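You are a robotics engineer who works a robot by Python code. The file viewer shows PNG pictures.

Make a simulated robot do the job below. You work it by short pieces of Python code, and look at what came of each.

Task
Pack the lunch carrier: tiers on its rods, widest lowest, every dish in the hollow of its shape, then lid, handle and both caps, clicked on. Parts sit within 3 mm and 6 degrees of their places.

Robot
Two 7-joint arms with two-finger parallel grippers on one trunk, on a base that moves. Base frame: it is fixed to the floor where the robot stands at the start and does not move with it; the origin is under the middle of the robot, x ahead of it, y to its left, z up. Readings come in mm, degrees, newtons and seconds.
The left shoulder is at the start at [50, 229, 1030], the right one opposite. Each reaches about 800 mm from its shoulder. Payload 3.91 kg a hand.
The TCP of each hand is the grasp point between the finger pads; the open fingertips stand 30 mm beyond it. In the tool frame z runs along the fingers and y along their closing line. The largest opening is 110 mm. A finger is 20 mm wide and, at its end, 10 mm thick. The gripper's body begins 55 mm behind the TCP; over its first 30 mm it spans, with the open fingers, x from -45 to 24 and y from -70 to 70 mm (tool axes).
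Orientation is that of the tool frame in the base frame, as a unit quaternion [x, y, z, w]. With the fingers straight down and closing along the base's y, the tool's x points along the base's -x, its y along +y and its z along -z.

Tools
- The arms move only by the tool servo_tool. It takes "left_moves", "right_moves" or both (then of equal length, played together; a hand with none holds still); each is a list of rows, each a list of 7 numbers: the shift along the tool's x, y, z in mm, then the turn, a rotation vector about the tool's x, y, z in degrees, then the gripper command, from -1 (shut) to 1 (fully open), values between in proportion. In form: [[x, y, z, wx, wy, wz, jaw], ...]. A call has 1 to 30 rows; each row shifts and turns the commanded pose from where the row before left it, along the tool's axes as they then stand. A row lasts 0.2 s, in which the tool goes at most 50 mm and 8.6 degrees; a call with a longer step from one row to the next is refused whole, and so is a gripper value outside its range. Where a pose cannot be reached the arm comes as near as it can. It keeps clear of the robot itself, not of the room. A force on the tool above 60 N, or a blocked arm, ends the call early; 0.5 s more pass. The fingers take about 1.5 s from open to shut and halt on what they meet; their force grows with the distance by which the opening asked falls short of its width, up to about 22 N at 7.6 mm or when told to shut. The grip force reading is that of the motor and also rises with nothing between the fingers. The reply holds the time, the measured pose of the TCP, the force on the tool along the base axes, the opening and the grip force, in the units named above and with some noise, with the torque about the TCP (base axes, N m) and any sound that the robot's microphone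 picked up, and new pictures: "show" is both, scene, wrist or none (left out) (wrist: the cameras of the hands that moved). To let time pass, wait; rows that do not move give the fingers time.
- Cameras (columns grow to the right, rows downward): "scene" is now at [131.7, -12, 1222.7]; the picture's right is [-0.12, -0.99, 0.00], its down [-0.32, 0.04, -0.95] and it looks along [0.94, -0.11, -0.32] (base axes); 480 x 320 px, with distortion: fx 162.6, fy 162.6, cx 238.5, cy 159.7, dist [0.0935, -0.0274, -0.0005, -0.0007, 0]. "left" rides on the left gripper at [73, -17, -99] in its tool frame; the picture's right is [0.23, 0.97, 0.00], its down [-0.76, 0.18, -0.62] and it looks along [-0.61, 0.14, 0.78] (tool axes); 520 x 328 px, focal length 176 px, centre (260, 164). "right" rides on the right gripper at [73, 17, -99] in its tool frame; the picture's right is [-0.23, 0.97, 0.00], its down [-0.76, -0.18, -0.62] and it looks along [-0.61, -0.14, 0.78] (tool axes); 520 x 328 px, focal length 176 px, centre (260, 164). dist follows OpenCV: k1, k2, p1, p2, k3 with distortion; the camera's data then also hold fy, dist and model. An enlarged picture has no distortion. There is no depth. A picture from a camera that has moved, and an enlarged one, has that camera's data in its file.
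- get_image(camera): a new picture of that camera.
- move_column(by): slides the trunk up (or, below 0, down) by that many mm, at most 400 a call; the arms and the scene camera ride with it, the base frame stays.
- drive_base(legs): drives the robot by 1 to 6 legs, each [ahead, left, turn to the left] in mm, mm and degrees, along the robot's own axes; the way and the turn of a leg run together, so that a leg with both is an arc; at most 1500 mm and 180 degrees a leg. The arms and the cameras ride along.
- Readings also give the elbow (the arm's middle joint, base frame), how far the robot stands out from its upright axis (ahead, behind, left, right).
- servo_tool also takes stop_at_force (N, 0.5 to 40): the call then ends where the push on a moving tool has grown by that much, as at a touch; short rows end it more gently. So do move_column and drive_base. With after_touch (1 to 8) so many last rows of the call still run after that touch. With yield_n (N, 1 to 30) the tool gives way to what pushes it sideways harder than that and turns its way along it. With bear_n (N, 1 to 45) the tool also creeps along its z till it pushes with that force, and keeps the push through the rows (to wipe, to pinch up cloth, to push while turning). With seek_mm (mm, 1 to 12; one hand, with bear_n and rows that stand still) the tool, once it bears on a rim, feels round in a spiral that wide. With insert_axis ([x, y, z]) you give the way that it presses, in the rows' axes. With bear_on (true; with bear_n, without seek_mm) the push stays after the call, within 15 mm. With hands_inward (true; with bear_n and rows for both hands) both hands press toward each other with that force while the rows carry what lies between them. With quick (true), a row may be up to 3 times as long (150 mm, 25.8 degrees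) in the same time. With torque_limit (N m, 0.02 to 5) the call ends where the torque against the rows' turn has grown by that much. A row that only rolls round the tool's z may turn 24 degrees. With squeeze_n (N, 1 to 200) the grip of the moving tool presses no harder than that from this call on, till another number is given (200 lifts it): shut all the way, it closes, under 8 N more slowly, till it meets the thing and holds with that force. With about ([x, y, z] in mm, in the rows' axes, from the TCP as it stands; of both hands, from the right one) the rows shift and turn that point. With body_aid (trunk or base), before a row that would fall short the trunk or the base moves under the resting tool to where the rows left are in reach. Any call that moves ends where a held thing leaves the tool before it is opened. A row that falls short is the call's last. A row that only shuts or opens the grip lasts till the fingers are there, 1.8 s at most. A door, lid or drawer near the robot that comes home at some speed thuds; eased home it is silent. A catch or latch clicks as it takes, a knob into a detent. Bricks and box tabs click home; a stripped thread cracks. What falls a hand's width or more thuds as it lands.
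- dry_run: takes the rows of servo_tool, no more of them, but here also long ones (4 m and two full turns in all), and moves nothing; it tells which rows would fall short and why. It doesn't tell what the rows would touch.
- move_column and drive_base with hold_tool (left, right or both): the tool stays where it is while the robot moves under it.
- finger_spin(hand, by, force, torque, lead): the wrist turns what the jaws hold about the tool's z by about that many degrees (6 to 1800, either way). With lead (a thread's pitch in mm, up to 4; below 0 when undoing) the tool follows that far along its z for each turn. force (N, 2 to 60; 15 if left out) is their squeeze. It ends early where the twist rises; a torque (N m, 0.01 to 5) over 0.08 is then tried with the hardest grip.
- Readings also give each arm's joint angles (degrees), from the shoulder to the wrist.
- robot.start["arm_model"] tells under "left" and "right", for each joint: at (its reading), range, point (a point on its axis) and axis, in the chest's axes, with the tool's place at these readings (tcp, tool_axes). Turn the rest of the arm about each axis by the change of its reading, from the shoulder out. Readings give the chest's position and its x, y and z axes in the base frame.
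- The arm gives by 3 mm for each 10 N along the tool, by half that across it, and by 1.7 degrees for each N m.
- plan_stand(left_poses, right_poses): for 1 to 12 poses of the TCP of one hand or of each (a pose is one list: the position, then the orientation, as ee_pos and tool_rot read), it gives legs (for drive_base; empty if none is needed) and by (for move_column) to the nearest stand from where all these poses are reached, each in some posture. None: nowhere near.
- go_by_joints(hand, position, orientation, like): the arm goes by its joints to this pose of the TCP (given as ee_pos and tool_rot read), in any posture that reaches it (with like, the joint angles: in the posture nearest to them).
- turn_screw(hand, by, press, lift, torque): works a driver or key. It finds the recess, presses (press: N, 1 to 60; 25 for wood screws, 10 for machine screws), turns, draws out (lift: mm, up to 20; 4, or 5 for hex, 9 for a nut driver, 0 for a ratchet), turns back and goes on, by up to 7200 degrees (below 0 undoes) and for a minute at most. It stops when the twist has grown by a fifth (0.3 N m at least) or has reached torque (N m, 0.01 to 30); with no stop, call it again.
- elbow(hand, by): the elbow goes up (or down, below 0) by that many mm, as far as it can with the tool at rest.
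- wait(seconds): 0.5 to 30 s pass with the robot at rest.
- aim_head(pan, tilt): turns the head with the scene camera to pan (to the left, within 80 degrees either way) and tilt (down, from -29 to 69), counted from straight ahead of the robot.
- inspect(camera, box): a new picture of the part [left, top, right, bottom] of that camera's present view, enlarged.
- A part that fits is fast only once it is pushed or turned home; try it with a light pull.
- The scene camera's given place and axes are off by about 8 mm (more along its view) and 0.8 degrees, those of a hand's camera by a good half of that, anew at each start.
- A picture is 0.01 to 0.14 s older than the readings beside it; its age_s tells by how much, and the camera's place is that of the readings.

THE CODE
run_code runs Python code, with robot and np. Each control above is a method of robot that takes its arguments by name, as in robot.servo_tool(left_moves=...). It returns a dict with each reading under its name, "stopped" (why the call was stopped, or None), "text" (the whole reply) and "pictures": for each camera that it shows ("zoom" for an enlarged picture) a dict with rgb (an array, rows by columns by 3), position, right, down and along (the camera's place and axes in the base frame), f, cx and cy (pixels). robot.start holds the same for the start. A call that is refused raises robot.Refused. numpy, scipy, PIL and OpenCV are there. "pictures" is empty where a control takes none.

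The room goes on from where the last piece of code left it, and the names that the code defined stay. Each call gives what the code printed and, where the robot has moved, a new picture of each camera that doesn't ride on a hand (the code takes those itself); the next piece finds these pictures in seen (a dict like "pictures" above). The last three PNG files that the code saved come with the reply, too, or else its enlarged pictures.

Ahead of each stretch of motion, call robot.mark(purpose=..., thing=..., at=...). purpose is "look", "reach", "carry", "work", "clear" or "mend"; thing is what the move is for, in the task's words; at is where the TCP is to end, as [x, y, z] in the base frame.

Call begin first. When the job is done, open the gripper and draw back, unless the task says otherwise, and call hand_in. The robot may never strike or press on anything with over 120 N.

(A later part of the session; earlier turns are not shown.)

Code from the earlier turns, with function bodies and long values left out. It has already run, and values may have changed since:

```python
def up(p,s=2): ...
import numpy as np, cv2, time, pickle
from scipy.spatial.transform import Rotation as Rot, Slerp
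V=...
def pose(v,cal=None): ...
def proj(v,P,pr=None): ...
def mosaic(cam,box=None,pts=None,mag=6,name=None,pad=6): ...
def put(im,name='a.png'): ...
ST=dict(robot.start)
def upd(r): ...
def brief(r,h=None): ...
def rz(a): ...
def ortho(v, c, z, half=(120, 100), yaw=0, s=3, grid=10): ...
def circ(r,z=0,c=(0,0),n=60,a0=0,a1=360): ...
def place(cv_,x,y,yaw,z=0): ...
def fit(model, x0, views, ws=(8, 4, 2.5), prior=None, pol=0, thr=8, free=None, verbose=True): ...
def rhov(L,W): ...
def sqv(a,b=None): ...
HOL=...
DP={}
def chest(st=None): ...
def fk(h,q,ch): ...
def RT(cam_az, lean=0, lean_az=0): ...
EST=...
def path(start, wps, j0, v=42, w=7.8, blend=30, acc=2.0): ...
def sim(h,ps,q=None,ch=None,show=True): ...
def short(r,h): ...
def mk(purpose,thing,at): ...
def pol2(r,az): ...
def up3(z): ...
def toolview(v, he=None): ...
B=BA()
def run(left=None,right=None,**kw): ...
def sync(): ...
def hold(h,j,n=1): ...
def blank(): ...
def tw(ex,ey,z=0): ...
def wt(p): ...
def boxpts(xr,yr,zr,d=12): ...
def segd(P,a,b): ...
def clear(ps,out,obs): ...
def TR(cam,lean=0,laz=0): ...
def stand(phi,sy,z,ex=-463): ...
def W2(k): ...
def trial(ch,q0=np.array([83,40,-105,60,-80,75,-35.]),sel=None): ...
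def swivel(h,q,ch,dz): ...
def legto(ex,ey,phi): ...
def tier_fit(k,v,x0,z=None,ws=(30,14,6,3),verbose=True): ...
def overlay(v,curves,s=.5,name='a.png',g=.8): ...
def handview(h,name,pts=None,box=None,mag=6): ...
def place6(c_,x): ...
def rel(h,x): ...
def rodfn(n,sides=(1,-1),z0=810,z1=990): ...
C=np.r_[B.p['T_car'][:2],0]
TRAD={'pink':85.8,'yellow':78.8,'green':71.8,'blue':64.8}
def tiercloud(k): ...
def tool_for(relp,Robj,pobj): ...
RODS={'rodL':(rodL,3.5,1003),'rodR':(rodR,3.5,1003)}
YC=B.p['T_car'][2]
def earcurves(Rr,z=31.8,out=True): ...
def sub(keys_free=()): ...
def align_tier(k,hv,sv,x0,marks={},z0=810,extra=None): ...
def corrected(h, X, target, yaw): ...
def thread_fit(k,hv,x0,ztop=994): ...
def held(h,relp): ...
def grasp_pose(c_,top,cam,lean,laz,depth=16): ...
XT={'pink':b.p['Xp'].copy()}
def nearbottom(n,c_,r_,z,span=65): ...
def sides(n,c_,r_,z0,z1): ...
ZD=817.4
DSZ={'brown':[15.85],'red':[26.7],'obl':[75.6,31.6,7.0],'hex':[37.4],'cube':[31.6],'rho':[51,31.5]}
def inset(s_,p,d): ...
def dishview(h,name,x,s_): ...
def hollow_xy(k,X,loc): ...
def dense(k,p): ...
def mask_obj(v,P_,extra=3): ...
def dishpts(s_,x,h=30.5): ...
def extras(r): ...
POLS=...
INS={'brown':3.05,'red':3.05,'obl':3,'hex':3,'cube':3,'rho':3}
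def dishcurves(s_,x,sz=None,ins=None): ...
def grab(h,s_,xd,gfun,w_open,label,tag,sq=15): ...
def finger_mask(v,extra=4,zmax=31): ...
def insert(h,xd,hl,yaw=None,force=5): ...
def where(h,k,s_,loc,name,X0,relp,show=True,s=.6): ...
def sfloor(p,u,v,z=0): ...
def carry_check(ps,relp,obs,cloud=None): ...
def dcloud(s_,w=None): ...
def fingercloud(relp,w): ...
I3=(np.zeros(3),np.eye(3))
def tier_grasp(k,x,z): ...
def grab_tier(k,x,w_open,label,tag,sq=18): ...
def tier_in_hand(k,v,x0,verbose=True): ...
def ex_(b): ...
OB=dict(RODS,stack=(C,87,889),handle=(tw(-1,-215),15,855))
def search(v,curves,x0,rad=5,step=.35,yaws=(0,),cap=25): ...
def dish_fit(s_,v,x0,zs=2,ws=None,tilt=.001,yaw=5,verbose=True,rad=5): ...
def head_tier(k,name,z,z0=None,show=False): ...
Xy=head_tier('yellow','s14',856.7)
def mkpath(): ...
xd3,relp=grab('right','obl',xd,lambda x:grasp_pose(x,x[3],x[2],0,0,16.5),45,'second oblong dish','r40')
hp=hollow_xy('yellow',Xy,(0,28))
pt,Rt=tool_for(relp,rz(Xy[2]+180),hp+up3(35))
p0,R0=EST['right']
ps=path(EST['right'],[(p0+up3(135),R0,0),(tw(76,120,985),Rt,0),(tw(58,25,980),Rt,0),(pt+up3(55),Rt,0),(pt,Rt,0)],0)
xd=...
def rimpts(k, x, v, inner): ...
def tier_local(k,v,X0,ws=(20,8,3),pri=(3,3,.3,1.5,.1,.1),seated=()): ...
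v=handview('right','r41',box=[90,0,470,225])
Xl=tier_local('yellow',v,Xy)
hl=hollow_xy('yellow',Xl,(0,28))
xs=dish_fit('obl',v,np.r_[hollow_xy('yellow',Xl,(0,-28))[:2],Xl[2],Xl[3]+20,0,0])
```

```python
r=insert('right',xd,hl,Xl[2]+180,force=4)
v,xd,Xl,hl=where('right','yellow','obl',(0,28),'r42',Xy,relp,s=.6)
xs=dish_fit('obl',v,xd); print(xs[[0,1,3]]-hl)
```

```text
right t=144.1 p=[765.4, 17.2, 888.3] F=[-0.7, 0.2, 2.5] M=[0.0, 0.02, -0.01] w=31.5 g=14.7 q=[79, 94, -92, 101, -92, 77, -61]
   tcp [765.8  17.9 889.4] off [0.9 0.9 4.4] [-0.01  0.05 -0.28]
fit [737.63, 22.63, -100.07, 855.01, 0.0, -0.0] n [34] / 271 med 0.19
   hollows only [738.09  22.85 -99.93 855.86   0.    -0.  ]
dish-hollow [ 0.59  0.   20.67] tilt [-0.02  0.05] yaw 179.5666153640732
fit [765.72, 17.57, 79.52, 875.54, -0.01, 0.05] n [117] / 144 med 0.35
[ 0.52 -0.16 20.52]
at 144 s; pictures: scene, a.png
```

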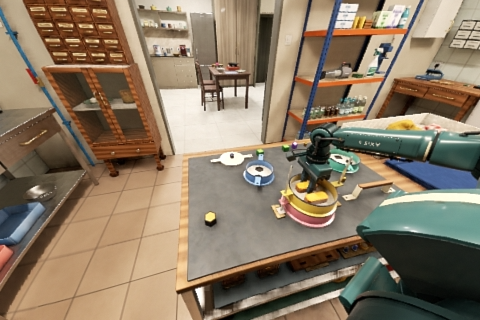

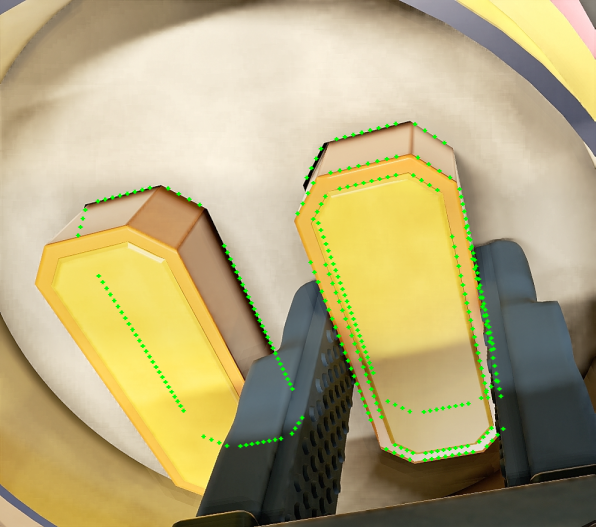

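```python
jobs=[('green',np.r_[B.p['T_green'][:2],798],TR(65),tw(0,0,893),TR(0),1080,890),
('rho2',W2('rho2')+up3(804),TR(50,24,50),tw(37,0,908),TR(58.5,24,58.5),1065,935),
('rho1',W2('rho1')+up3(804),TR(0,17,0),tw(-37,0,908),TR(121.5,17,121.5),1065,935),
('cube1',W2('cube1')+up3(804),TR(14,24,14),tw(0,38,908),TR(90,24,90),1065,935),
('cube2',W2('cube2')+up3(804),TR(181,15,1),tw(0,-38,908),TR(90,15,-90),1065,935)]
ch=stand(68,-230,1149,ex=-464); print(wt(ch[0])); trial(ch,np.array([88,95,-90,102,-88,95,0.]))
p0,R0=EST['right']
ps=path(EST['right'],[(p0+up3(85),R0,42),(tw(40,-20,1065),TR(25),54)],40)
if carry_check(ps,I3,OB,fingercloud(I3,47)):
    mk('clear','second oblong dish',tw(40,-20,1065)); r=run(right=hold('right',40))
    p0,R0=EST['right']; r=run(right=path(EST['right'],[(p0+up3(85),R0,42),(tw(40,-20,1065),TR(25),54)],40))
    mk('reach','third tier (green)',tw(150,-90,1065))
    r=upd(robot.drive_base(legs=[legto(-464,-191,68)])); brief(r,'right'); sync(); print(wt(np.array(r['robot x, y, heading'][:2])),wt(EST['right'][0]))
blank()
```

```text
[-464.   -190.57 1149.  ]
green   0 [ 104  124 -117   89  -98   75  -30] 0 [ 80  83 -86 122 -95  85 108] maxj4 123 | tool/rodL 27@22, tool/rodR 27@22, fore/rodR 66@22
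rho2    0 [ 127  104 -146   37  -58   56  -56] 0 [  81   98  -91  134 -115   66   51] maxj4 135 | tool/rodR 12@23, tool/stack 32@23, fore/rodR 54@23
rho1    0 [ 65  79 -94  37 -78  54  27] 0 [ 85  94 -92 131 -89  68 -18] maxj4 135 | tool/rodR 27@27, tool/stack 41@27, fore/rodR 65@27
cube1   0 [ 70  55 -85  30 -99  54  34] 0 [  85   93  -94  130 -102   60   17] maxj4 131 | tool/stack 32@21, upper/rodR 42@2, tool/rodR 43@21
cube2   0 [  68   72  -91   36  -84   59 -148] 0 [ 126   75 -136  119  -83   90   18] maxj4 130 | tool/rodL 11@23, tool/rodR 41@23, tool/stack 49@23
 sim right 12 rows err 0.1 margin 6 [ 94.  91. -74.  94. -89. 109.  -2.] elbow [ 493.  -51. 1155.]
tool/rodL 31@0, tool/rodR 58@0, tool/stack 70@0 | j2 [94, 95, 95, 94, 94, 94, 93, 93, 92, 92, 91, 91]
 obj [-15, 20, 53, 68, 79, 81, 81, 80, 75, 71, 70, 69]
 dry: every row is in reach
right t=144.6 p=[765.6, 17.0, 888.1] F=[0.2, -1.1, -0.3] M=[-0.01, 0.0, 0.0] w=40.5 g=0.0 q=[79, 94, -93, 101, -92, 76, -61]
   tcp [766.6  16.1 886.9] off [ 0.8 -1.7 -2.5] [-0.01  0.04  0.04]
right t=147.7 p=[772.2, -5.3, 1065.9] F=[-0.6, -0.3, 0.0] M=[-0.02, -0.03, -0.03] w=54.2 g=0.1 q=[89, 92, -69, 94, -88, 109, -2]
   tcp [ 770.6   -6.8 1065. ] off [-2.6 -0.9  0. ] [ 0.34 -0.11 -0.25]
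stopped : None | t : 151.8 | robot x, y, heading : [250.9, -86.4, 57.5] | chest position : [251.0, -83.4, 1149.2] | stands out : [445.0, 295.0, 499.0, 603.0] | right_ee_pos : [894.6, -86.4, 1064.5] | right_tool_rot : [0.857, 0.516, 0.0, -0.003] | right_ft_force : [-0.5, -0.5, 0.2] | right_moment : [-0.01, 0.04, 0.04] | right_grip_width : 54.2 | right_gripper_force : 0.2 | right_joint angles : [88.6, 91.6, -69.3, 94.2, -88.2, 109.1, -1.6] | right_elbow : [736.2, -321.9, 1156.4] | 
[-460.11 -190.61    0.  ] [ 173.63  -77.71 1064.52]
at 152 s; pictures: scene, a.png
```

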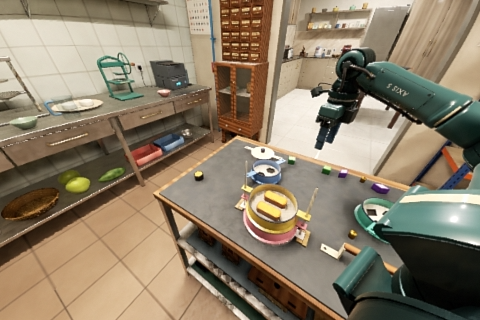

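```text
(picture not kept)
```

```python
Tg=B.p['T_green'].copy(); pre,Rg=tier_grasp('green',Tg,883)
OB=dict(RODS,stack=(C,87,889),handle=(tw(-1,-282),15,855))
ps=path(EST['right'],[(pre+up3(50),Rg,54),(pre,Rg,54)],54)
if carry_check(ps+[(pre-up3(56),Rg,54)],I3,OB):
    mk('reach','third tier (green)',pre-up3(56)); r=run(right=ps)
    v=handview('right','r43',circ(58,810,Tg[:2])[0]); x=tier_fit('green',v,Tg); print(x[:3]-Tg)
    overlay(v,[place(HOL['green'](B.p['H_green']),*x)],s=.6)
    Xy2=head_tier('yellow','s15',856.7,show=True)
```

```text
sim right 11 rows err 0.0 margin 7 [  89.  121. -114.   90.  -89.   65.  -29.] elbow [ 627. -433. 1143.]
tool/handle 119@10, tool/rodR 138@1, upper/rodR 186@0 | j2 [94, 99, 105, 111, 115, 119, 123, 125, 124, 124, 120]
 dry: every row is in reach
right t=154.2 p=[878.4, -329.0, 883.9] F=[0.2, -0.2, -0.9] M=[0.0, 0.0, 0.02] w=54.2 g=0.0 q=[86, 124, -102, 93, -89, 74, -29]
   tcp [ 879.3 -331.3  881.6] off [-0.9 -0.9 -1.4] [-0.07  0.02  0.03]
fit [880.77, -330.71, -35.13, 805.19] n [88] / 96 med 0.74
[ 0.63 -0.39  0.  ]
Xp [736.91, 20.95, -100.34, 856.22, -0.09, 0.0] +- [0.56, 0.17, 0.27, 1.28, 0.31, 0.26]
at 154 s; pictures: scene, a.png, b.png
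```

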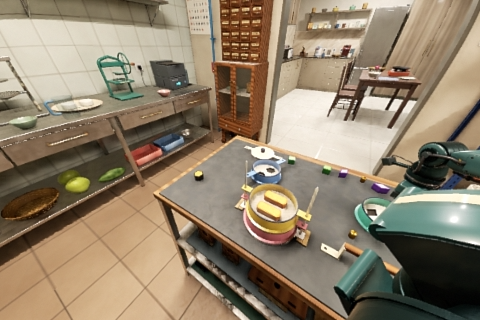

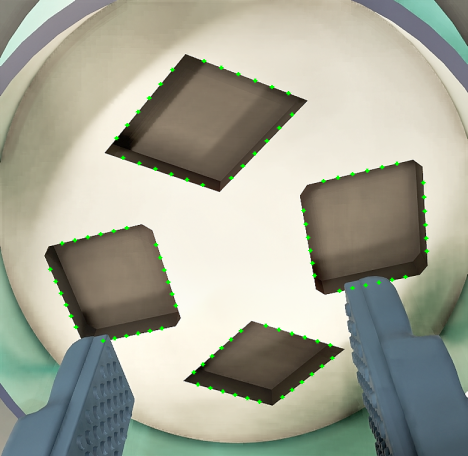

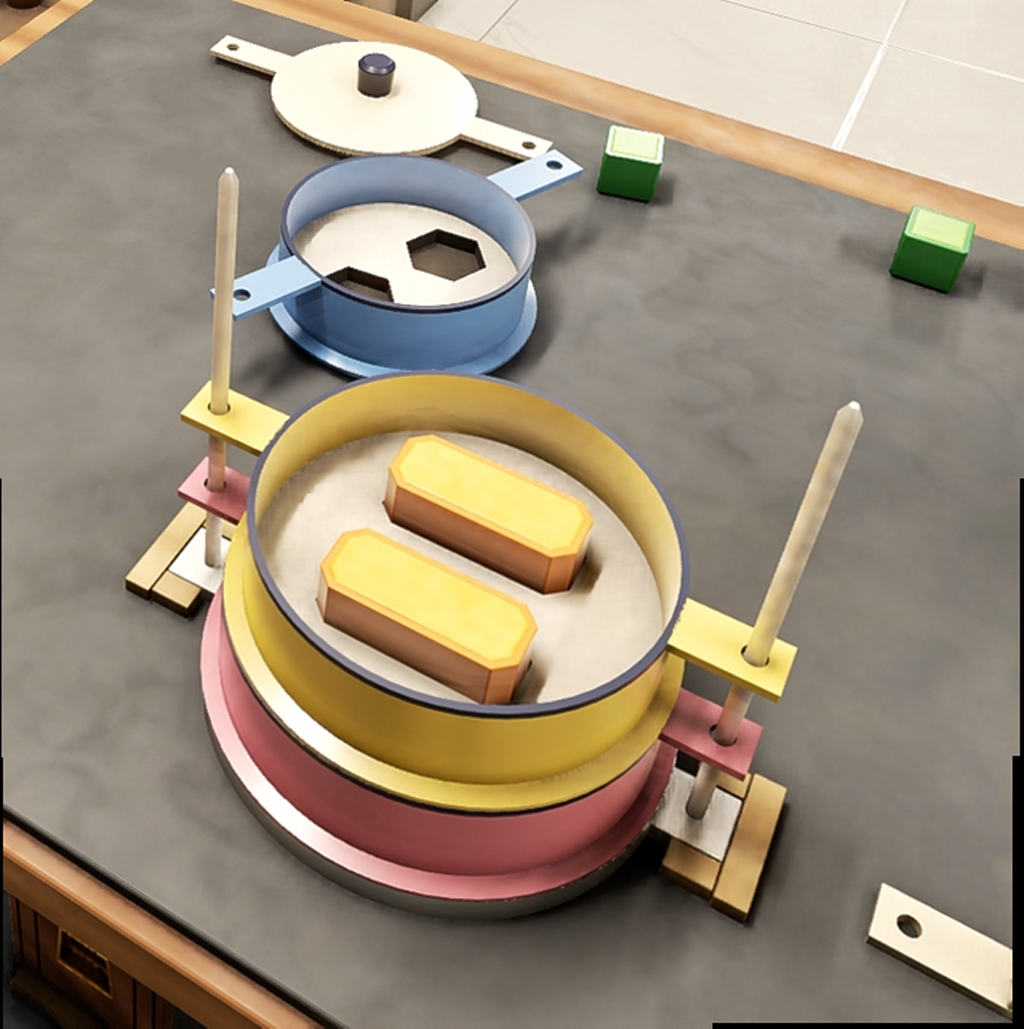

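```python
xg=fit(lambda x,v:place(dense('green',x[4:]),*x[:4]),np.r_[x,B.p['H_green']],[v],ws=(5,2.5),pol=1,thr=25,prior=[5,5,5,3,.001,.3,1,1,1]); print(B.p['H_green'])
B.p['H_green']=xg[4:].copy(); x=xg[:4]
x6,relp=grab_tier('green',x,53,'green tier','r44',sq=16)
if x6 is not None:
    pt,Rt=tool_for(relp,rz(YC),C+up3(982)); p0,R0=EST['right']
    ps=path(EST['right'],[(p0+up3(110),R0,0),(tw(125,-165,1066),TR(35),0),(pt+up3(60),Rt,0),(pt,Rt,0)],0,v=38)
    ok=carry_check(ps,relp,OB,tiercloud('green'))
```

```text
fit [880.47, -331.0, -35.15, 804.47, 38.11, 37.11, 33.41, 54.64, 33.65] n [177] / 192 med 0.05
[38.11 37.07 32.96 53.7  33.13]
right t=155.7 p=[879.2, -329.4, 827.5] F=[0.9, -0.1, -0.6] M=[-0.02, 0.01, 0.0] w=53.8 g=0.2 q=[88, 120, -113, 90, -89, 65, -28]
   tcp [ 878.8 -329.2  826.1] off [-1.6  1.8 -0. ] [-0.01  0.13  0.23]
fit [879.18, -330.0, -34.94, 804.17] n [76] / 96 med 0.10
off [ 0.34 -0.77] tip-insert -8.027832264208769
right t=157.0 p=[879.2, -329.3, 827.6] F=[0.9, 0.2, -0.1] M=[0.03, -0.02, 0.0] w=42.6 g=12.9 q=[88, 120, -113, 90, -89, 65, -28]
   tcp [ 878.8 -329.1  826.3] off [-0.   0.2  0.2] [-0.01 -0.04  0.01]
fit [878.49, -329.16, -34.93, 804.72, 0.06, 0.06] n [218] / 326 med 0.44
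[-0.25 -0.19 21.58]
 sim right 18 rows err 0.0 margin 5 [ 72.  82. -61. 122. -86. 101. 108.] elbow [ 760. -274. 1136.]
tool/rodR 63@17, tool/rodL 63@17, fore/rodR 114@17 | j2 [121, 123, 124, 125, 125, 123, 121, 118, 115, 110, 106, 101, 95, 89, 82, 79, 81, 81]
 obj [77, 80, 96, 116, 116, 117, 91, 71, 72, 55, 33, 21, 20, 20, 23, 22, 19, 6]
 dry: every row is in reach
at 157 s; pictures: scene, a.png
```

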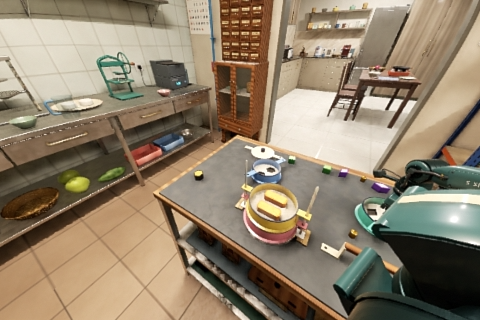

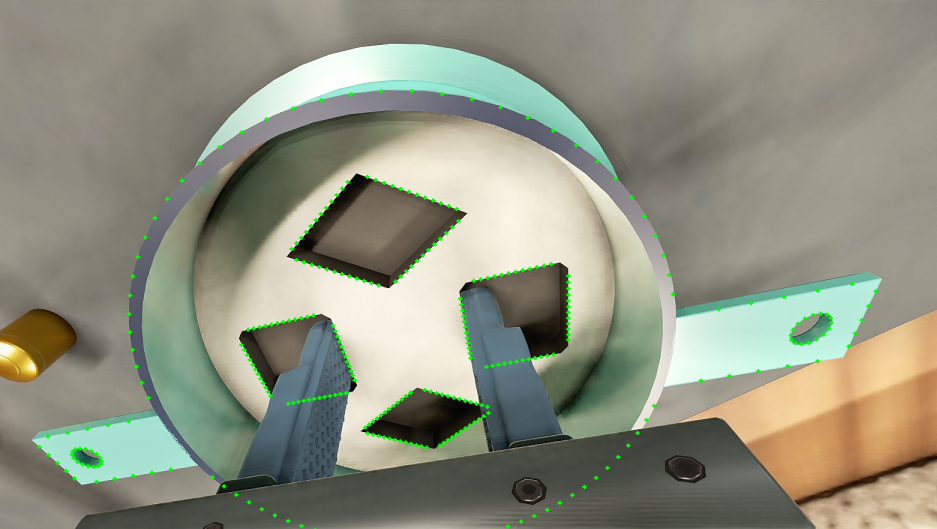

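```python
mk('carry','green tier onto the rods',pt); r=run(right=ps); print(r['right_elbow'])
v=handview('right','r45',box=[90,0,480,220],mag=4); x8,cs=tier_in_hand('green',v,held('right',relp)); print(rel('right',x8)[0],x8[:3]-B.p['T_car'])
vs=mosaic('scene',pts=np.array([tw(a,b,z) for a in(-30,30) for b in(-120,120) for z in(880,1030)]),name='s16'); put(vs['img'],'b.png')
def ex_(b):
    b.edge('s16',['X'],lambda X:place6(earcurves(TRAD['green']),X),thr=15,name='ear2')
    b.edge('r45',['T_car','half','rr'],rodfn('r45',z0=892,z1=995),thr=6,name='rodh')
overlay(v,cs+[rodfn('r45',z0=892,z1=995)(B.p['T_car'],B.p['half'],B.p['rr'])],s=.7)
X,adjh=align_tier('green','r45','s16',x8,{},z0=892,extra=lambda b:b.edge('s16',['X'],lambda X:place6(earcurves(TRAD['green']),X),thr=15,name='ear2'))
```

```text
right t=161.0 p=[739.3, 20.9, 1004.8] F=[0.0, -0.3, -1.3] M=[-0.01, 0.0, -0.03] w=42.6 g=13.2 q=[65, 81, -54, 122, -87, 101, 108]
   tcp [ 739.5   20.4 1004.1] off [ 2.  -0.2  0.5] [ 0.28  0.01 -0.19]
[761.8, -272.6, 1135.5]
fit [739.26, 20.6, -100.31, 982.38, 0.36, -0.13] n [203] / 326 med 0.30
[-0.25 -0.06 21.67] [ 2.01 -0.21 -0.24]
X [739.23, 20.5, -100.33, 982.56, 0.39, -0.03] +- [0.44, 0.13, 0.05, 0.87, 0.05, 0.1]
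v_r45 [0.02, -0.14, 0.2, 0.0, 0.01, -0.0] +- [0.45, 0.17, 0.87, 0.04, 0.04, 0.04]
v_s16 [-0.02, 0.03, -0.2, -0.01, -0.02, 0.01] +- [0.46, 0.5, 0.88, 0.05, 0.05, 0.05]
{'r45:hol': (66, 0.24), 'r45:ear': (32, 0.39), 's16:hol': (64, 0.35), 's16:ear': (32, 0.16), 's16:rod': (47, 0.09), 's16:ear2': (62, 0.18)}
offset to rods [ 1.97 -0.31 -0.26]
at 161 s; pictures: scene, b.png, a.png
```

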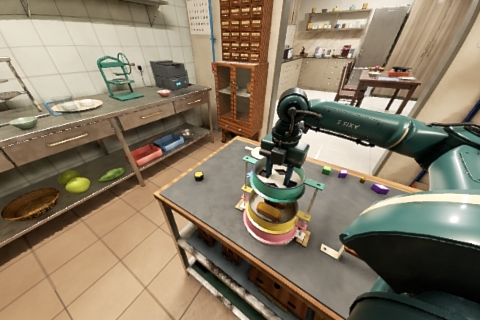

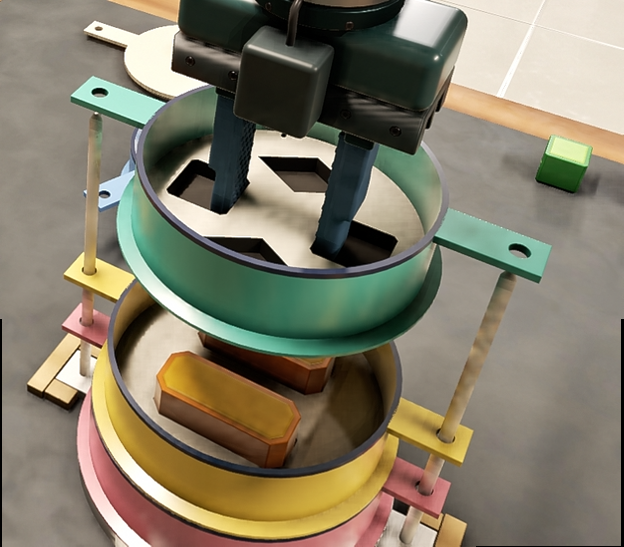

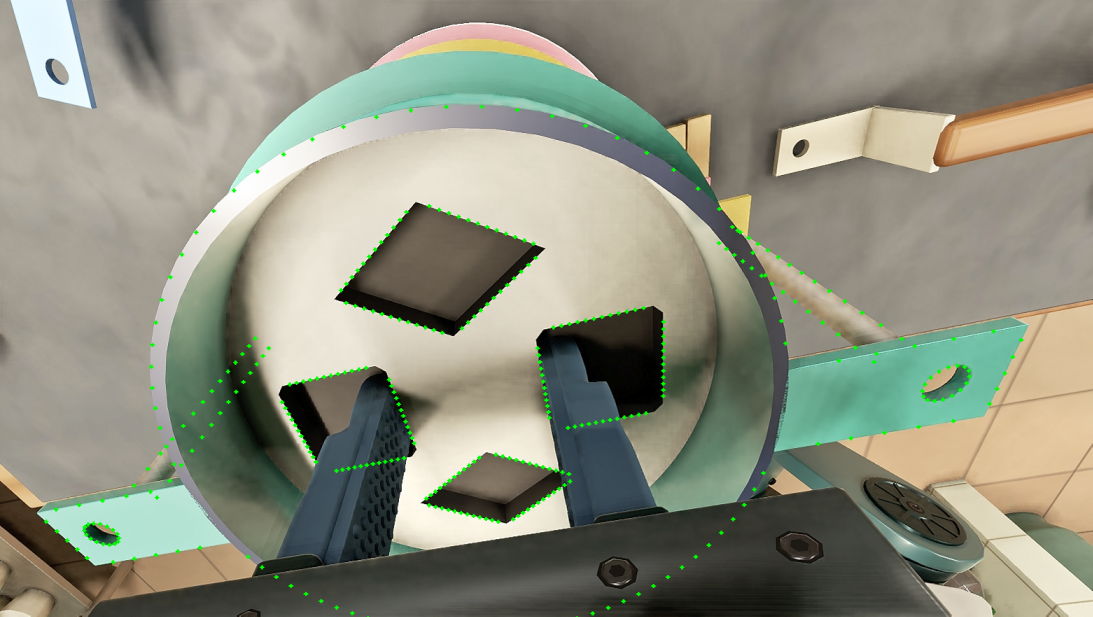

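```python
pt,Rt=corrected('right',X,C+up3(X[3]-2),YC); D=X[3]-2-901.6
zs=[0,3,7,11,16,24,34,46,58,D-10,D-6,D-3,D-1,D+1,D+3,D+5]
r=run(right=[(pt-up3(z),Rt,0) for z in zs],stop_at_force=5)
v=handview('right','r46',box=[90,0,480,220],mag=4); x8,cs=tier_in_hand('green',v,held('right',relp)); print(rel('right',x8)[0],x8[:3]-B.p['T_car'])
vs=mosaic('scene',pts=np.array([tw(a,b,z) for a in(-70,30) for b in(-120,120) for z in(830,1010)]),name='s17'); put(up({'rgb':vs['img']},1.3),'b.png')
X,adjh=align_tier('green','r46','s17',x8,{},z0=940,extra=lambda b:b.edge('s17',['X'],lambda X:place6(earcurves(TRAD['green']),X),thr=15,name='ear2'))
```

```text
STOPPED: stopped in row 16 (right hand): the force on the tool changed by as much as was asked; the comm
right t=166.1 p=[738.7, 20.8, 921.1] F=[-0.4, -0.2, -0.3] M=[0.04, -0.04, 0.02] w=42.6 g=13.7 q=[55, 81, -60, 123, -97, 88, 108]
   tcp [737.9  20.8 920.8] off [ 0.3 -0.1  2.7] [ 0.04 -0.27 -0.35]
fit [737.68, 20.92, -100.33, 899.03, 0.04, -0.2] n [188] / 326 med 0.26
[-0.3  -0.1  21.75] [ 0.42  0.12 -0.26]
X [738.09, 20.1, -100.3, 899.25, 0.03, -0.11] +- [0.46, 0.14, 0.05, 0.89, 0.06, 0.1]
v_r46 [0.44, -0.81, 0.24, -0.01, 0.01, 0.01] +- [0.47, 0.17, 0.89, 0.04, 0.04, 0.04]
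v_s17 [0.0, 0.11, -0.24, 0.01, -0.01, -0.01] +- [0.45, 0.49, 0.89, 0.05, 0.06, 0.05]
{'r46:hol': (66, 0.21), 'r46:ear': (22, 0.39), 's17:hol': (65, 0.23), 's17:ear': (25, 0.16), 's17:rod': (46, 0.14), 's17:ear2': (50, 0.11)}
offset to rods [ 0.83 -0.71 -0.23]
at 166 s; pictures: scene, b.png
```

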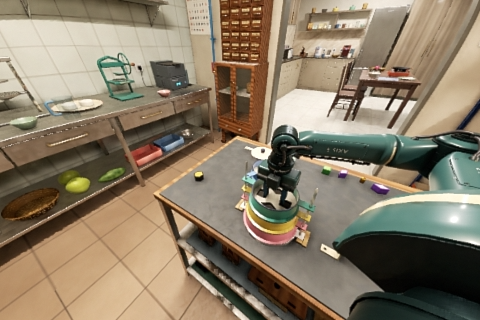

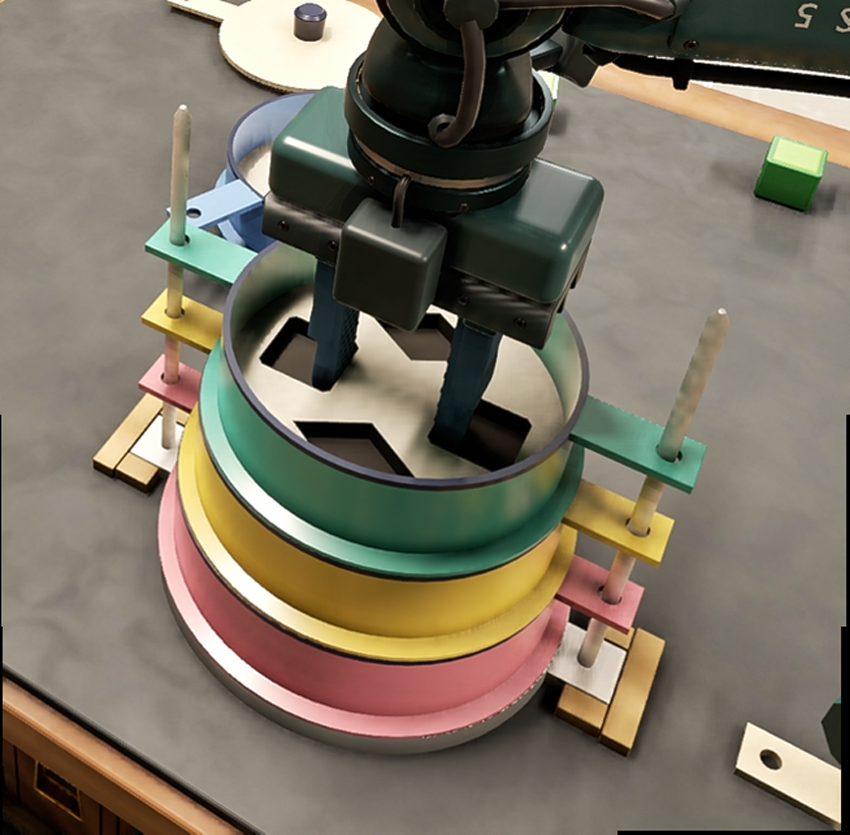

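```python
XG=np.r_[X[:4],0,0]; XG[3]=899.6; XT['green']=XG
DSZ['cube']=[32]; DSZ['rho']=[52,32]
def fingerpts(w):
    out=[]
    for s in(1,-1):
        out+=[boxpts((-10,10),(s*w/2,s*(w/2+10))[::s],(13,30),2),boxpts((-10,10),(s*w/2,s*(w/2+15))[::s],(-20,13),2.5)]
    return np.vstack(out)
def polyd(P_,vs,ztop):
    vs=np.array(vs); d=np.full(len(P_),1e9); ins=np.ones(len(P_),bool)
    for i in range(len(vs)):
        a,b_=vs[i],vs[(i+1)%len(vs)]; d=np.minimum(d,segd(P_[:,:2],a,b_)); e=b_-a; ins&=(e[0]*(P_[:,1]-a[1])-e[1]*(P_[:,0]-a[0]))>0
    d=np.where(ins,-d,d); dz=P_[:,2]-ztop
    return np.where(dz>0,np.hypot(np.maximum(d,0),dz),d).min()
NB={'c+':np.array(sqv(32))+[0,38],'c-':np.array(sqv(32))+[0,-38],'rf':np.array(rhov(32,52))+[37,0],'rn':np.array(rhov(32,52))+[-37,0]}
for nm,c_,lean,laz,w in[('c+',(0,38),24,90,32),('c-',(0,-38),15,-90,32),('rf',(37,0),24,58.4,27.3),('rn',(-37,0),17,121.6,27.3),('rf',(37,0),17,-58.4,27.3)]:
    p,R=grasp_pose(np.array(c_,float),20,laz,lean,laz,13.5); P_=fingerpts(w+4)@R.T+p
    rr=np.hypot(P_[:,0],P_[:,1]); wall=(68.85-rr[P_[:,2]<32]).min()
    print(nm,lean,'wall %.1f'%wall,'insert %.1f'%P_[:,2].min(),{k:round(polyd(P_,vv,20),1) for k,vv in NB.items() if k!=nm})
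blank()
```

```text
c+ 24 wall 11.4 insert 2.4 {'c-': np.float64(42.1), 'rf': np.float64(2.4), 'rn': np.float64(2.4)}
c- 15 wall 12.0 insert 3.9 {'c+': np.float64(46.3), 'rf': np.float64(3.3), 'rn': np.float64(3.3)}
rf 24 wall 2.0 insert 2.4 {'c+': np.float64(3.8), 'c-': np.float64(17.1), 'rn': np.float64(24.0)}
rn 17 wall 1.5 insert 3.6 {'c+': np.float64(3.8), 'c-': np.float64(18.9), 'rf': np.float64(25.4)}
rf 17 wall 1.5 insert 3.6 {'c+': np.float64(18.9), 'c-': np.float64(3.8), 'rn': np.float64(25.4)}
at 166 s; pictures: a.png
```

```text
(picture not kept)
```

```python
OB=dict(RODS,stack=(C,80,932),blue=(np.r_[B.p['T_blue'][:2],0],66,838))
def fixfar(k): 
    return None
vs=V['s15']; 
for k,s_ in[('cube1','cube'),('cube2','cube')]:
    x=search(vs,lambda x:dishcurves(s_,x),np.r_[DP[k][:3],ZD,0,0],5,yaws=(-2,0,2)); print(k,x,DP[k]); DP[k]=x[:3]
az=DP['cube1'][2]; L1=24
g,Rg=grasp_pose(DP['cube1'],ZD,az,L1,az,13.5); pre=g-42*Rg[:,2]
def mkpath():
    p0,R0=EST['right']
    return path(EST['right'],[(p0+up3(58),R0,53),(tw(125,5,985),TR(6,8,6),48),(pre+[-30,0,35],Rg,48),(pre,Rg,48)],53)
ps=mkpath()+[(g,Rg,48)]; carry_check(ps,I3,OB,fingercloud(I3,48))
q,o=sim('right',ps,show=False)
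for dz in(-20,-40):
    q2=swivel('right',q,chest(),dz); print(dz,q2,clear([ps[-1]],[(q2,fk('right',q2,chest())[2])],OB))
blank()
```

```text
cube1 [1120.41   -1.48    3.66  817.4     0.      0.  ] [1116.66    1.42    3.66]
cube2 [1103.68 -163.78   -8.99  817.4     0.      0.  ] [1101.68 -162.28   -8.99]
 sim right 14 rows err 0.0 margin 18 [  63.   52.  -60.   27. -117.   58.   30.] elbow [ 768. -133. 1067.]
upper/rodR 25@13, tool/rodL 30@0, tool/rodR 31@0 | j2 [81, 81, 82, 83, 83, 82, 80, 78, 76, 73, 68, 63, 61, 52]
 obj [-28, 3, 18, 19, 31, 62, 94, 79, 64, 54, 60, 70, 73, 73]
 dry: every row is in reach
-20 [  56.74   48.73  -33.15   27.   -136.66   62.03   26.37] upper/rodR 7@0, fore/rodR 20@0, tool/blue 32@0
-40 [  53.83   41.81   -0.03   26.99 -164.45   65.69   19.13] upper/rodR -19@0, fore/rodR -8@0, tool/blue 32@0
at 166 s; pictures: scene, a.png
```

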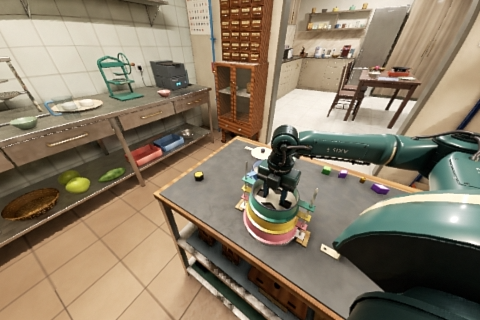

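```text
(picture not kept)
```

```python
mk('clear','green tier',EST['right'][0]); r=run(right=hold('right',53)); print(r['right_elbow'])
mk('reach','green cube dish',g)
r=upd(robot.elbow(hand='right',by=55)); short(r,'right'); print(r['right_elbow']); sync()
ps=mkpath()+[(g,Rg,48)]
if carry_check(ps,I3,OB):
    r=run(right=mkpath()); print(r['right_elbow'])
    ps=path(EST['right'],[(g,Rg,48)],48); carry_check(ps,I3,OB)
    xd=np.r_[DP['cube1'][:3],ZD,0,0]; v=dishview('right','r47',xd,'cube'); xd=dish_fit('cube',v,xd)
    put(ortho(v,xd,xd[3],(22,22),xd[2],14,grid=5))
```

```text
right t=166.6 p=[738.7, 20.7, 921.1] F=[0.3, -0.1, 0.2] M=[-0.01, -0.03, 0.02] w=53.3 g=0.0 q=[55, 81, -60, 123, -97, 88, 107]
   tcp [739.9  21.1 920.5] off [ 2.   0.3 -0.3] [0.02 0.01 0.63]
[760.0, -276.1, 1123.4]
right t=168.9 p=[738.4, 20.4, 921.6] F=[0.4, 1.0, -1.2] M=[0.0, 0.05, 0.01] w=53.3 g=0.1 q=[121, 80, -131, 123, -92, 78, 108]
[762.6, -271.4, 1172.9]
 sim right 14 rows err 0.0 margin 15 [  81.   52. -123.   27.  -68.   46.   31.] elbow [ 776. -121. 1108.]
tool/rodL 30@0, tool/rodR 31@0, tool/blue 32@13 | j2 [80, 81, 82, 82, 82, 81, 80, 77, 74, 71, 67, 62, 60, 52]
 dry: every row is in reach
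right t=171.9 p=[1092.6, -3.9, 870.7] F=[-0.2, -0.5, -0.2] M=[-0.02, 0.0, -0.01] w=48.2 g=0.1 q=[90, 61, -119, 45, -86, 51, 43]
   tcp [1092.6   -4.6  871.3] off [-1.5 -1.4  1.6] [-0.23  0.21 -0.47]
[778.9, -165.4, 1140.7]
 sim right 3 rows err 0.0 margin 23 [  78.   52. -114.   25.  -75.   48.   30.] elbow [ 773. -121. 1101.]
tool/blue 32@2, upper/rodR 48@2, fore/rodR 61@2 | j2 [59, 54, 52]
 dry: every row is in reach
fit [1119.05, 0.87, 3.32, 813.01, 0.0, 0.0] n [89] / 96 med 0.38
at 172 s; pictures: scene, a.png
```

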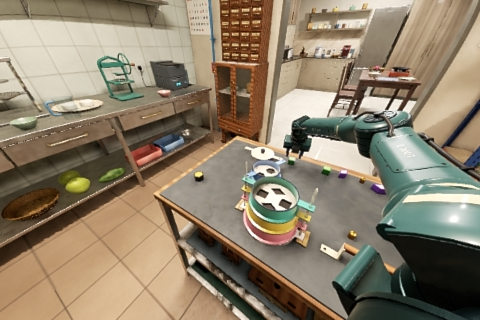

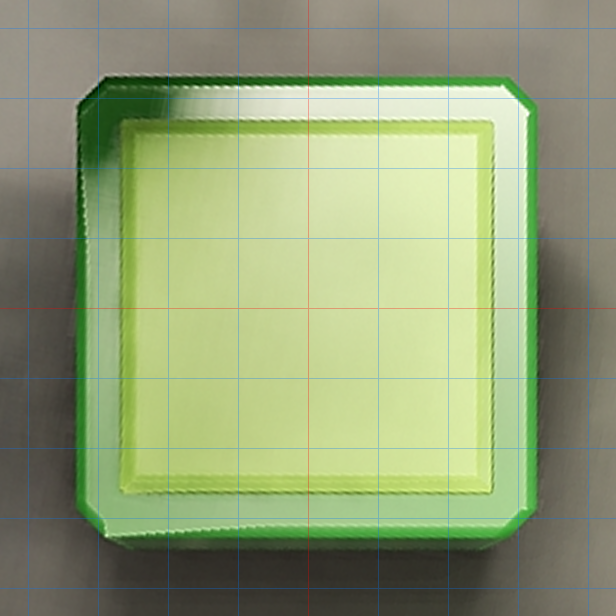

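```python
POLS['cube']=((1,-1.3,1),(-1,0,1)); INS['cube']=3.05
xd=dish_fit('cube',v,np.r_[xd[:3],ZD,0,0])
def grasp_pose(c_,top,cam,lean,laz,depth=16,off=None):
    off=depth*np.tan(np.radians(lean))/2 if off is None else off
    R=RT(cam,lean,laz); tip=np.r_[c_[:2],top-depth]+pol2(off,laz); return tip-30*R[:,2],R
if abs(xd[3]-ZD)<2.5:
    xd3,relp=grab('right','cube',xd,lambda x:grasp_pose(x,x[3],x[2],L1,x[2],14,2),45,'green cube dish','r48'); print(ST['right_elbow'])
```

```text
fit [1118.98, 0.24, 3.25, 818.67, 0.0, 0.0] n [96] / 96 med 0.30
right t=173.1 p=[1108.0, 0.3, 832.4] F=[-0.4, -0.1, -0.3] M=[0.01, 0.02, -0.01] w=45.8 g=0.0 q=[79, 53, -114, 28, -77, 48, 33]
   tcp [1109.6   -1.4  830.9] off [ 0.8 -1.  -1.2] [ 0.05 -0.24  0.29]
fit [1120.36, -0.27, 3.2, 818.07, 0.0, 0.0] n [96] / 96 med 0.41
in hand frame [ 4.61 -0.41 16.12]
right t=174.1 p=[1107.6, 0.2, 831.4] F=[1.0, 0.1, -0.2] M=[0.02, 0.02, 0.0] w=31.2 g=14.3 q=[79, 53, -114, 28, -77, 48, 33]
   tcp [1109.9   -1.8  830.9] off [ 0.3 -0.5  0. ] [ 0.02 -0.01  0.01]
fit [1120.54, -1.14, 3.83, 818.05, -0.0, 0.0] n [65] / 96 med 0.33
in hand frame [ 4.45 -0.   16.07]
[772.5, -127.5, 1103.9]
at 174 s; pictures: scene, a.png
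```

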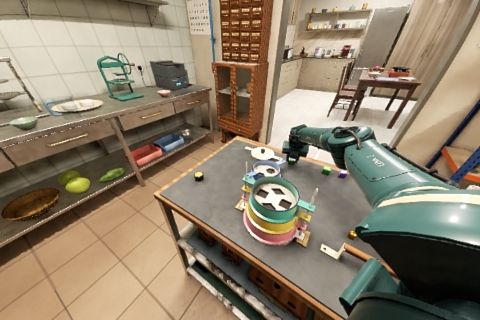

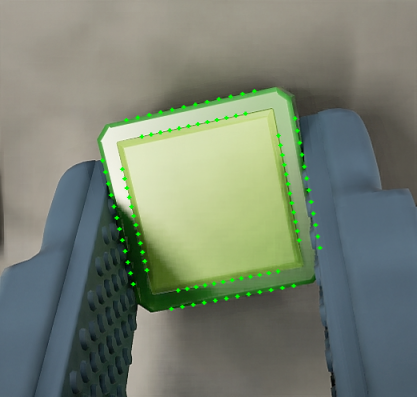

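```python
Hg=B.p['H_green']; loc=(-Hg[0],0)
hp=hollow_xy('green',XG,loc); print(wt(hp)); pt,Rt=tool_for(relp,rz(XG[2]+180),hp+up3(35.5)); p0,R0=EST['right']
Rm_=Slerp([0,1],Rot.from_matrix([R0,Rt]))(.7).as_matrix()
ps=path(EST['right'],[(p0+[-35,0,85],R0,0),(tw(120,25,1000),Rm_,0),(pt+up3(52),Rt,0),(pt,Rt,0)],0)
ok=carry_check(ps,relp,OB,np.vstack([dcloud('cube'),fingercloud(relp,32)]))
if ok:
    mk('carry','green cube dish into its hollow',pt-up3(15)); r=run(right=ps); print(r['right_elbow'])
    v,xd,Xl,hl=where('right','green','cube',loc,'r49',XG,relp,s=.8)
```

```text
[  1.09  37.55 899.6 ]
 sim right 15 rows err 0.0 margin 14 [ 116.   94. -121.  130. -102.   63.   17.] elbow [ 732. -330. 1140.]
tool/blue 40@0, tool/stack 48@14, tool/rodR 49@14 | j2 [56, 61, 67, 72, 77, 82, 86, 89, 91, 93, 94, 94, 94, 94, 93]
 obj [76, 77, 72, 63, 62, 71, 83, 86, 58, 33, 25, 25, 17, -13, -27]
 dry: every row is in reach
right t=177.6 p=[744.7, 47.7, 949.6] F=[-0.4, 0.6, -0.7] M=[0.0, 0.03, 0.02] w=31.2 g=13.4 q=[104, 93, -110, 130, -101, 63, 17]
   tcp [743.5  45.5 946.8] off [ 0.6 -1.6 -1.1] [-0.32  0.28 -0.23]
[732.8, -328.8, 1146.4]
fit [737.66, 18.98, -100.34, 900.28, -0.0, 0.0] n [31] / 296 med 0.10
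   hollows only [ 737.56   19.03 -100.31  897.9    -0.     -0.  ]
dish-hollow [ 0.97 -0.56 33.63] tilt [-0.32  0.28] yaw 179.81524143489094
at 178 s; pictures: scene, a.png
```

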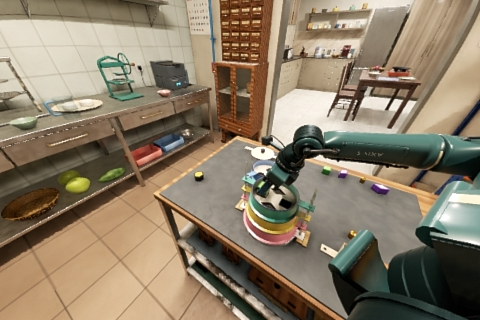

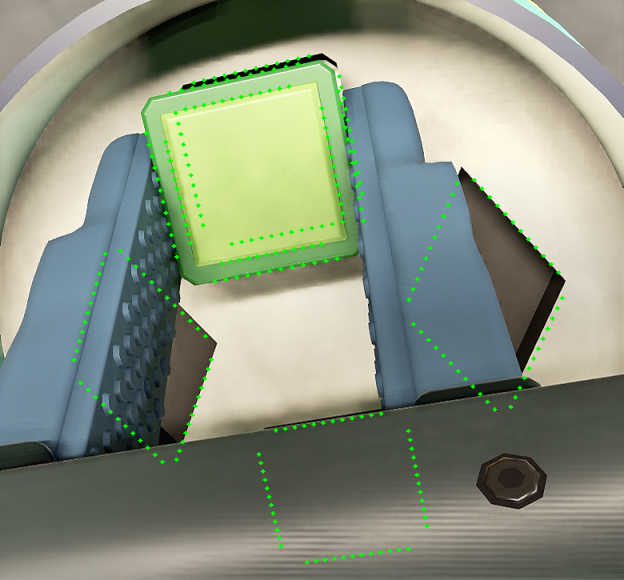

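```python
def finger_mask(v,extra=4,zmax=31):
    h=v['cam']; u=toolview(v); w=v['state'][h+'_grip_width']; m=np.zeros(v['img'].shape[:2],np.uint8)
    for s in(1,-1):
        for seg in([(31,0,10),(12,0,10.5)],[(14,0,15),(-55,0,16.5)]):
            if seg[1][0]>zmax: continue
            P_=np.array([(x,s*(w/2+t),min(z,zmax)) for x in(-9.8,9.8) for z,t0,t1 in seg for t in(t0,t1)]); cv2.fillConvexPoly(m,cv2.convexHull(proj(u,P_).astype(np.int32)),1)
    P_=np.array([(x,y,z) for x in(-10,12) for y in(-60,60) for z in(-55.5,-70)]); cv2.fillConvexPoly(m,cv2.convexHull(proj(u,P_).astype(np.int32)),1)
    m=cv2.dilate(m,np.ones((2*extra+1,)*2,np.uint8))>0
    H_,W_=m.shape; uv=proj(u,np.array([(12,-60,-55.5),(12,60,-55.5)])); yy=uv[0,1]+(np.arange(W_)-uv[0,0])*(uv[1,1]-uv[0,1])/(uv[1,0]-uv[0,0])
    m|=(np.arange(H_)[:,None]>yy[None,:])&(np.arange(W_)[None,:]>uv[0,0]-60)&(np.arange(W_)[None,:]<uv[1,0]+60)
    v['mask']=m
v=handview('right','r49',box=[130,30,430,215]); mask_obj(v,dishpts('cube',xd),2)
Xl=tier_local('green',v,XG); hl=hollow_xy('green',Xl,loc); print(xd[[0,1,3]]-hl,xd[2]-Xl[2])
u=dict(v); u['img']=np.where(v['mask'][...,None],v['img']//2,v['img'])
overlay(u,[place6(dense('green',B.p['H_green']),Xl),place6(circ(71.8,31.8,n=120),Xl),place6(circ(68.85,31.8,n=120),Xl)],s=.8)
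```

```text
fit [737.72, 19.32, -100.05, 898.78, 0.01, 0.01] n [95] / 296 med 0.45
   hollows only [ 737.58   19.02 -100.31  897.87    0.     -0.  ]
[ 1.09 -0.93 35.13] 179.52742360432788
at 178 s; pictures: a.png
```

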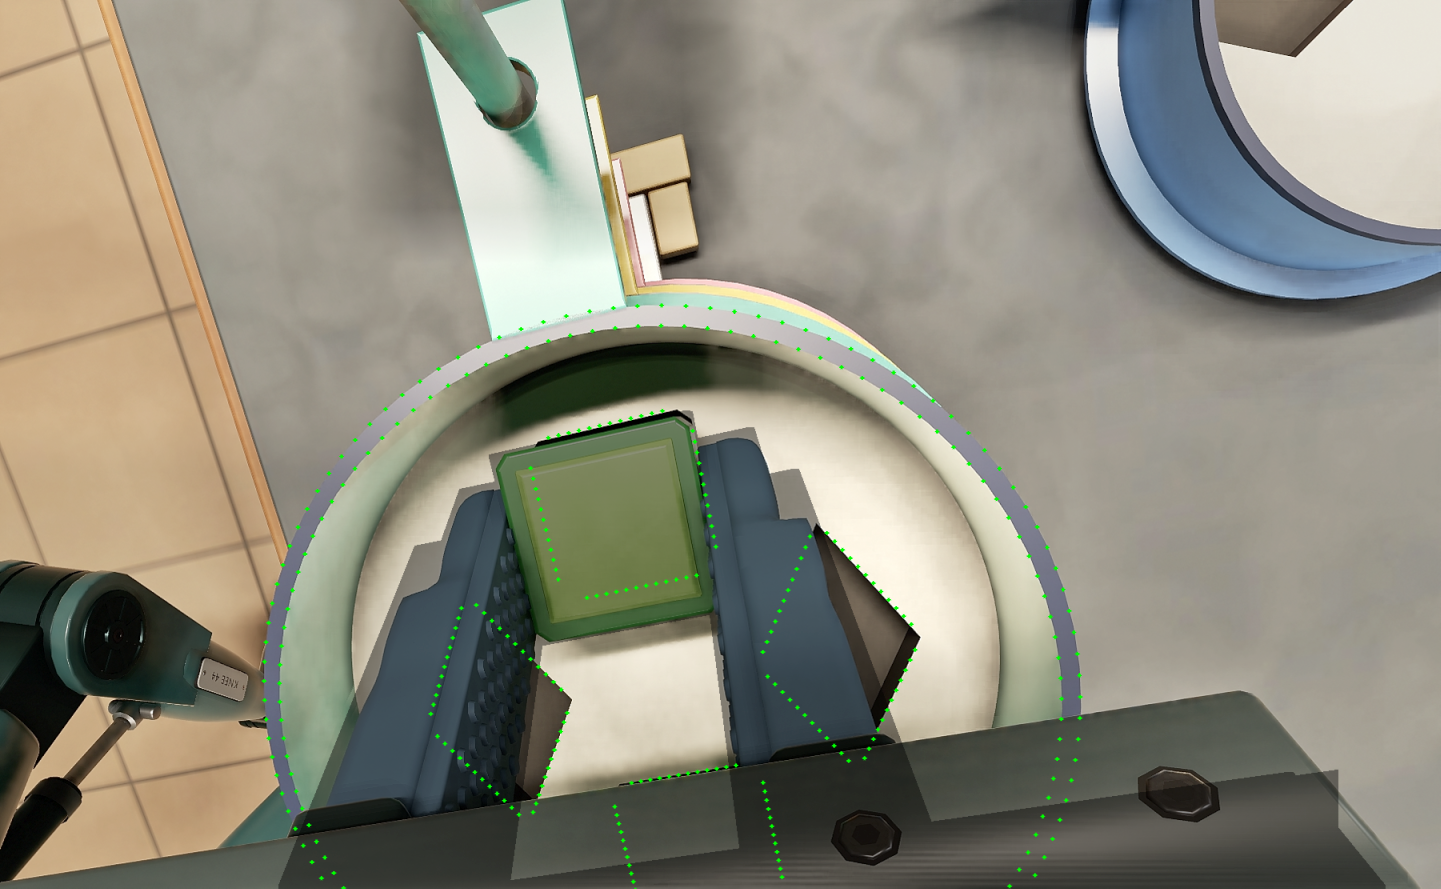

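```python
import inspect as _i
def finger_mask(v,extra=4,zmax=31):
    h=v['cam']; u=toolview(v); w=v['state'][h+'_grip_width']; m=np.zeros(v['img'].shape[:2],np.uint8)
    for s in(1,-1):
        for seg in([(31,0,10),(12,0,10.5)],[(13,0,14),(-55,0,15)]):
            if seg[1][0]>zmax: continue
            P_=np.array([(x,s*(w/2+t),min(z,zmax)) for x in(-9.8,9.8) for z,t0,t1 in seg for t in(t0,t1)]); cv2.fillConvexPoly(m,cv2.convexHull(proj(u,P_).astype(np.int32)),1)
    m=cv2.dilate(m,np.ones((2*extra+1,)*2,np.uint8))>0
    H_,W_=m.shape; uv=proj(u,np.array([(20,-62,-53),(20,62,-53)])); yy=uv[0,1]+(np.arange(W_)-uv[0,0])*(uv[1,1]-uv[0,1])/(uv[1,0]-uv[0,0])
    m|=(np.arange(H_)[:,None]>yy[None,:])&(np.arange(W_)[None,:]>uv[0,0]-60)&(np.arange(W_)[None,:]<uv[1,0]+60)
    v['mask']=m
def where(h,k,s_,loc,name,X0,relp,show=True,s=.6):
    xd=held(h,relp)
    v=handview(h,name,pts=np.vstack([circ(TRAD[k],X0[3]+31.8,C[:2])[0],dishpts(s_,xd)])); mask_obj(v,dishpts(s_,xd),2)
    Xl=tier_local(k,v,X0); hl=hollow_xy(k,Xl,loc); d=xd[[0,1,3]]-hl; print('dish-hollow',d,'tilt',xd[4:]-Xl[4:],'yaw',(xd[2]-Xl[2]+180)%360-180)
    if show: overlay(v,[place6(dense(k,B.p['H_'+k]),Xl),place6(circ(TRAD[k],31.8,n=120),Xl)]+dishcurves(s_,xd),s=s)
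    return v,xd,Xl,hl
def insert(h,xd,hl,yaw=None,force=4):
    z0=min(xd[3]-hl[2],34)
    pt,Rt=corrected(h,xd,hl+up3(z0),xd[2] if yaw is None else yaw)
    zs=[z0,z0-.5]+[z for z in(31,29,26,23,21,19,17.5) if z<z0-1]
    return run(**{h:[(pt-up3(z0-z),Rt,0) for z in zs]},stop_at_force=force)
r=insert('right',xd,hl,Xl[2]+180-.1)
v,xd,Xl,hl=where('right','green','cube',loc,'r50',XG,relp)
xs=dish_fit('cube',v,xd); print(xs[[0,1,3]]-hl)
```

```text
STOPPED: stopped in row 6 (right hand): the force on the tool changed by as much as was asked; the comma
right t=179.3 p=[741.8, 50.0, 942.6] F=[0.0, -1.1, 0.8] M=[0.04, 0.0, 0.01] w=31.2 g=13.0 q=[103, 93, -110, 130, -102, 61, 17]
   tcp [741.1  49.5 943.2] off [-1.4  3.1 14.1] [ 0.34 -0.06  0.16]
fit [737.5, 20.48, -100.21, 900.44, 0.0, 0.0] n [72] / 296 med 0.37
   hollows only [ 737.38   20.24 -100.31  899.55   -0.     -0.  ]
dish-hollow [-1.3   2.08 30.02] tilt [ 0.34 -0.06] yaw -179.7817777655
fit [742.87, 60.0, 79.75, 929.96, 0.34, -0.06] n [78] / 96 med 0.18
[-1.38  2.02 29.53]
at 179 s; pictures: scene, a.png
```

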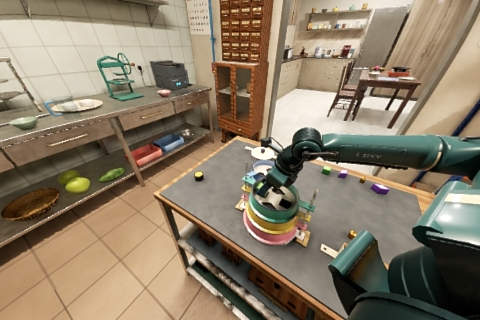

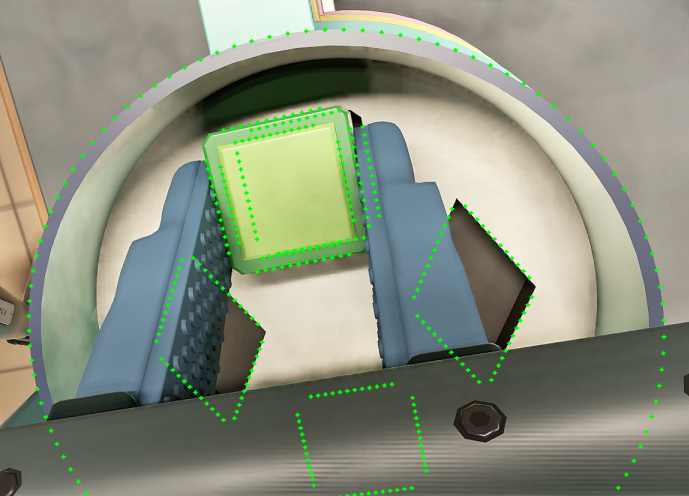

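```python
def nudge(h,d,dyaw=0,about=None,n=2):
    p,R=EST[h]; about=p if about is None else np.array(about); dR=rz(dyaw)
    return run(**{h:[(p+np.array(d)+(dR-np.eye(3))@(p-about),dR@R,0)]*n})
mk('mend','green cube dish into its hollow',EST['right'][0]+[1.3,-2,-10])
r=nudge('right',[1.33,-2.0,1.0],n=1)
v,xd,Xl,hl=where('right','green','cube',loc,'r51',XG,relp,show=False)
d=xd[[0,1,3]]-hl
if np.abs(d[:2]).max()<.9:
    p,R=EST['right']; r=run(right=[(p-np.r_[d[:2]*.5,d[2]-z],R,0) for z in(29.5,27,24,21,19,17.5)],stop_at_force=4)
    v,xd,Xl,hl=where('right','green','cube',loc,'r52',XG,relp)
else: blank()
```

```text
right t=179.8 p=[743.5, 48.3, 944.2] F=[0.3, 0.2, 0.0] M=[0.02, 0.02, -0.01] w=31.2 g=14.2 q=[103, 93, -110, 130, -102, 61, 17]
   tcp [742.6  47.1 943.4] off [ 0.2 -0.4 -0.8] [-0.08  0.15 -0.06]
fit [737.2, 19.86, -100.03, 899.87, 0.0, 0.01] n [70] / 296 med 0.35
   hollows only [ 737.06   19.57 -100.31  899.01   -0.     -0.  ]
dish-hollow [ 0.67  0.31 30.75] tilt [0.26 0.08] yaw 179.9756084087398
 STOPPED: stopped in row 6 (right hand): the force on the tool changed by as much as was asked; the comma
right t=181.7 p=[743.1, 48.1, 933.5] F=[-0.1, 0.3, 0.2] M=[-0.01, -0.03, -0.03] w=31.2 g=14.1 q=[102, 93, -111, 130, -104, 59, 17]
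   tcp [742.2  47.6 933.3] off [-0.1  0.6  3.2] [ 0.1  -0.06  0.11]
fit [737.7, 20.52, -100.22, 900.36, -0.0, 0.01] n [68] / 296 med 0.39
   hollows only [ 737.56   20.28 -100.26  899.44    0.      0.  ]
dish-hollow [-0.38  0.16 20.22] tilt [0.36 0.02] yaw -179.72322242535535
at 182 s; pictures: scene, a.png
```

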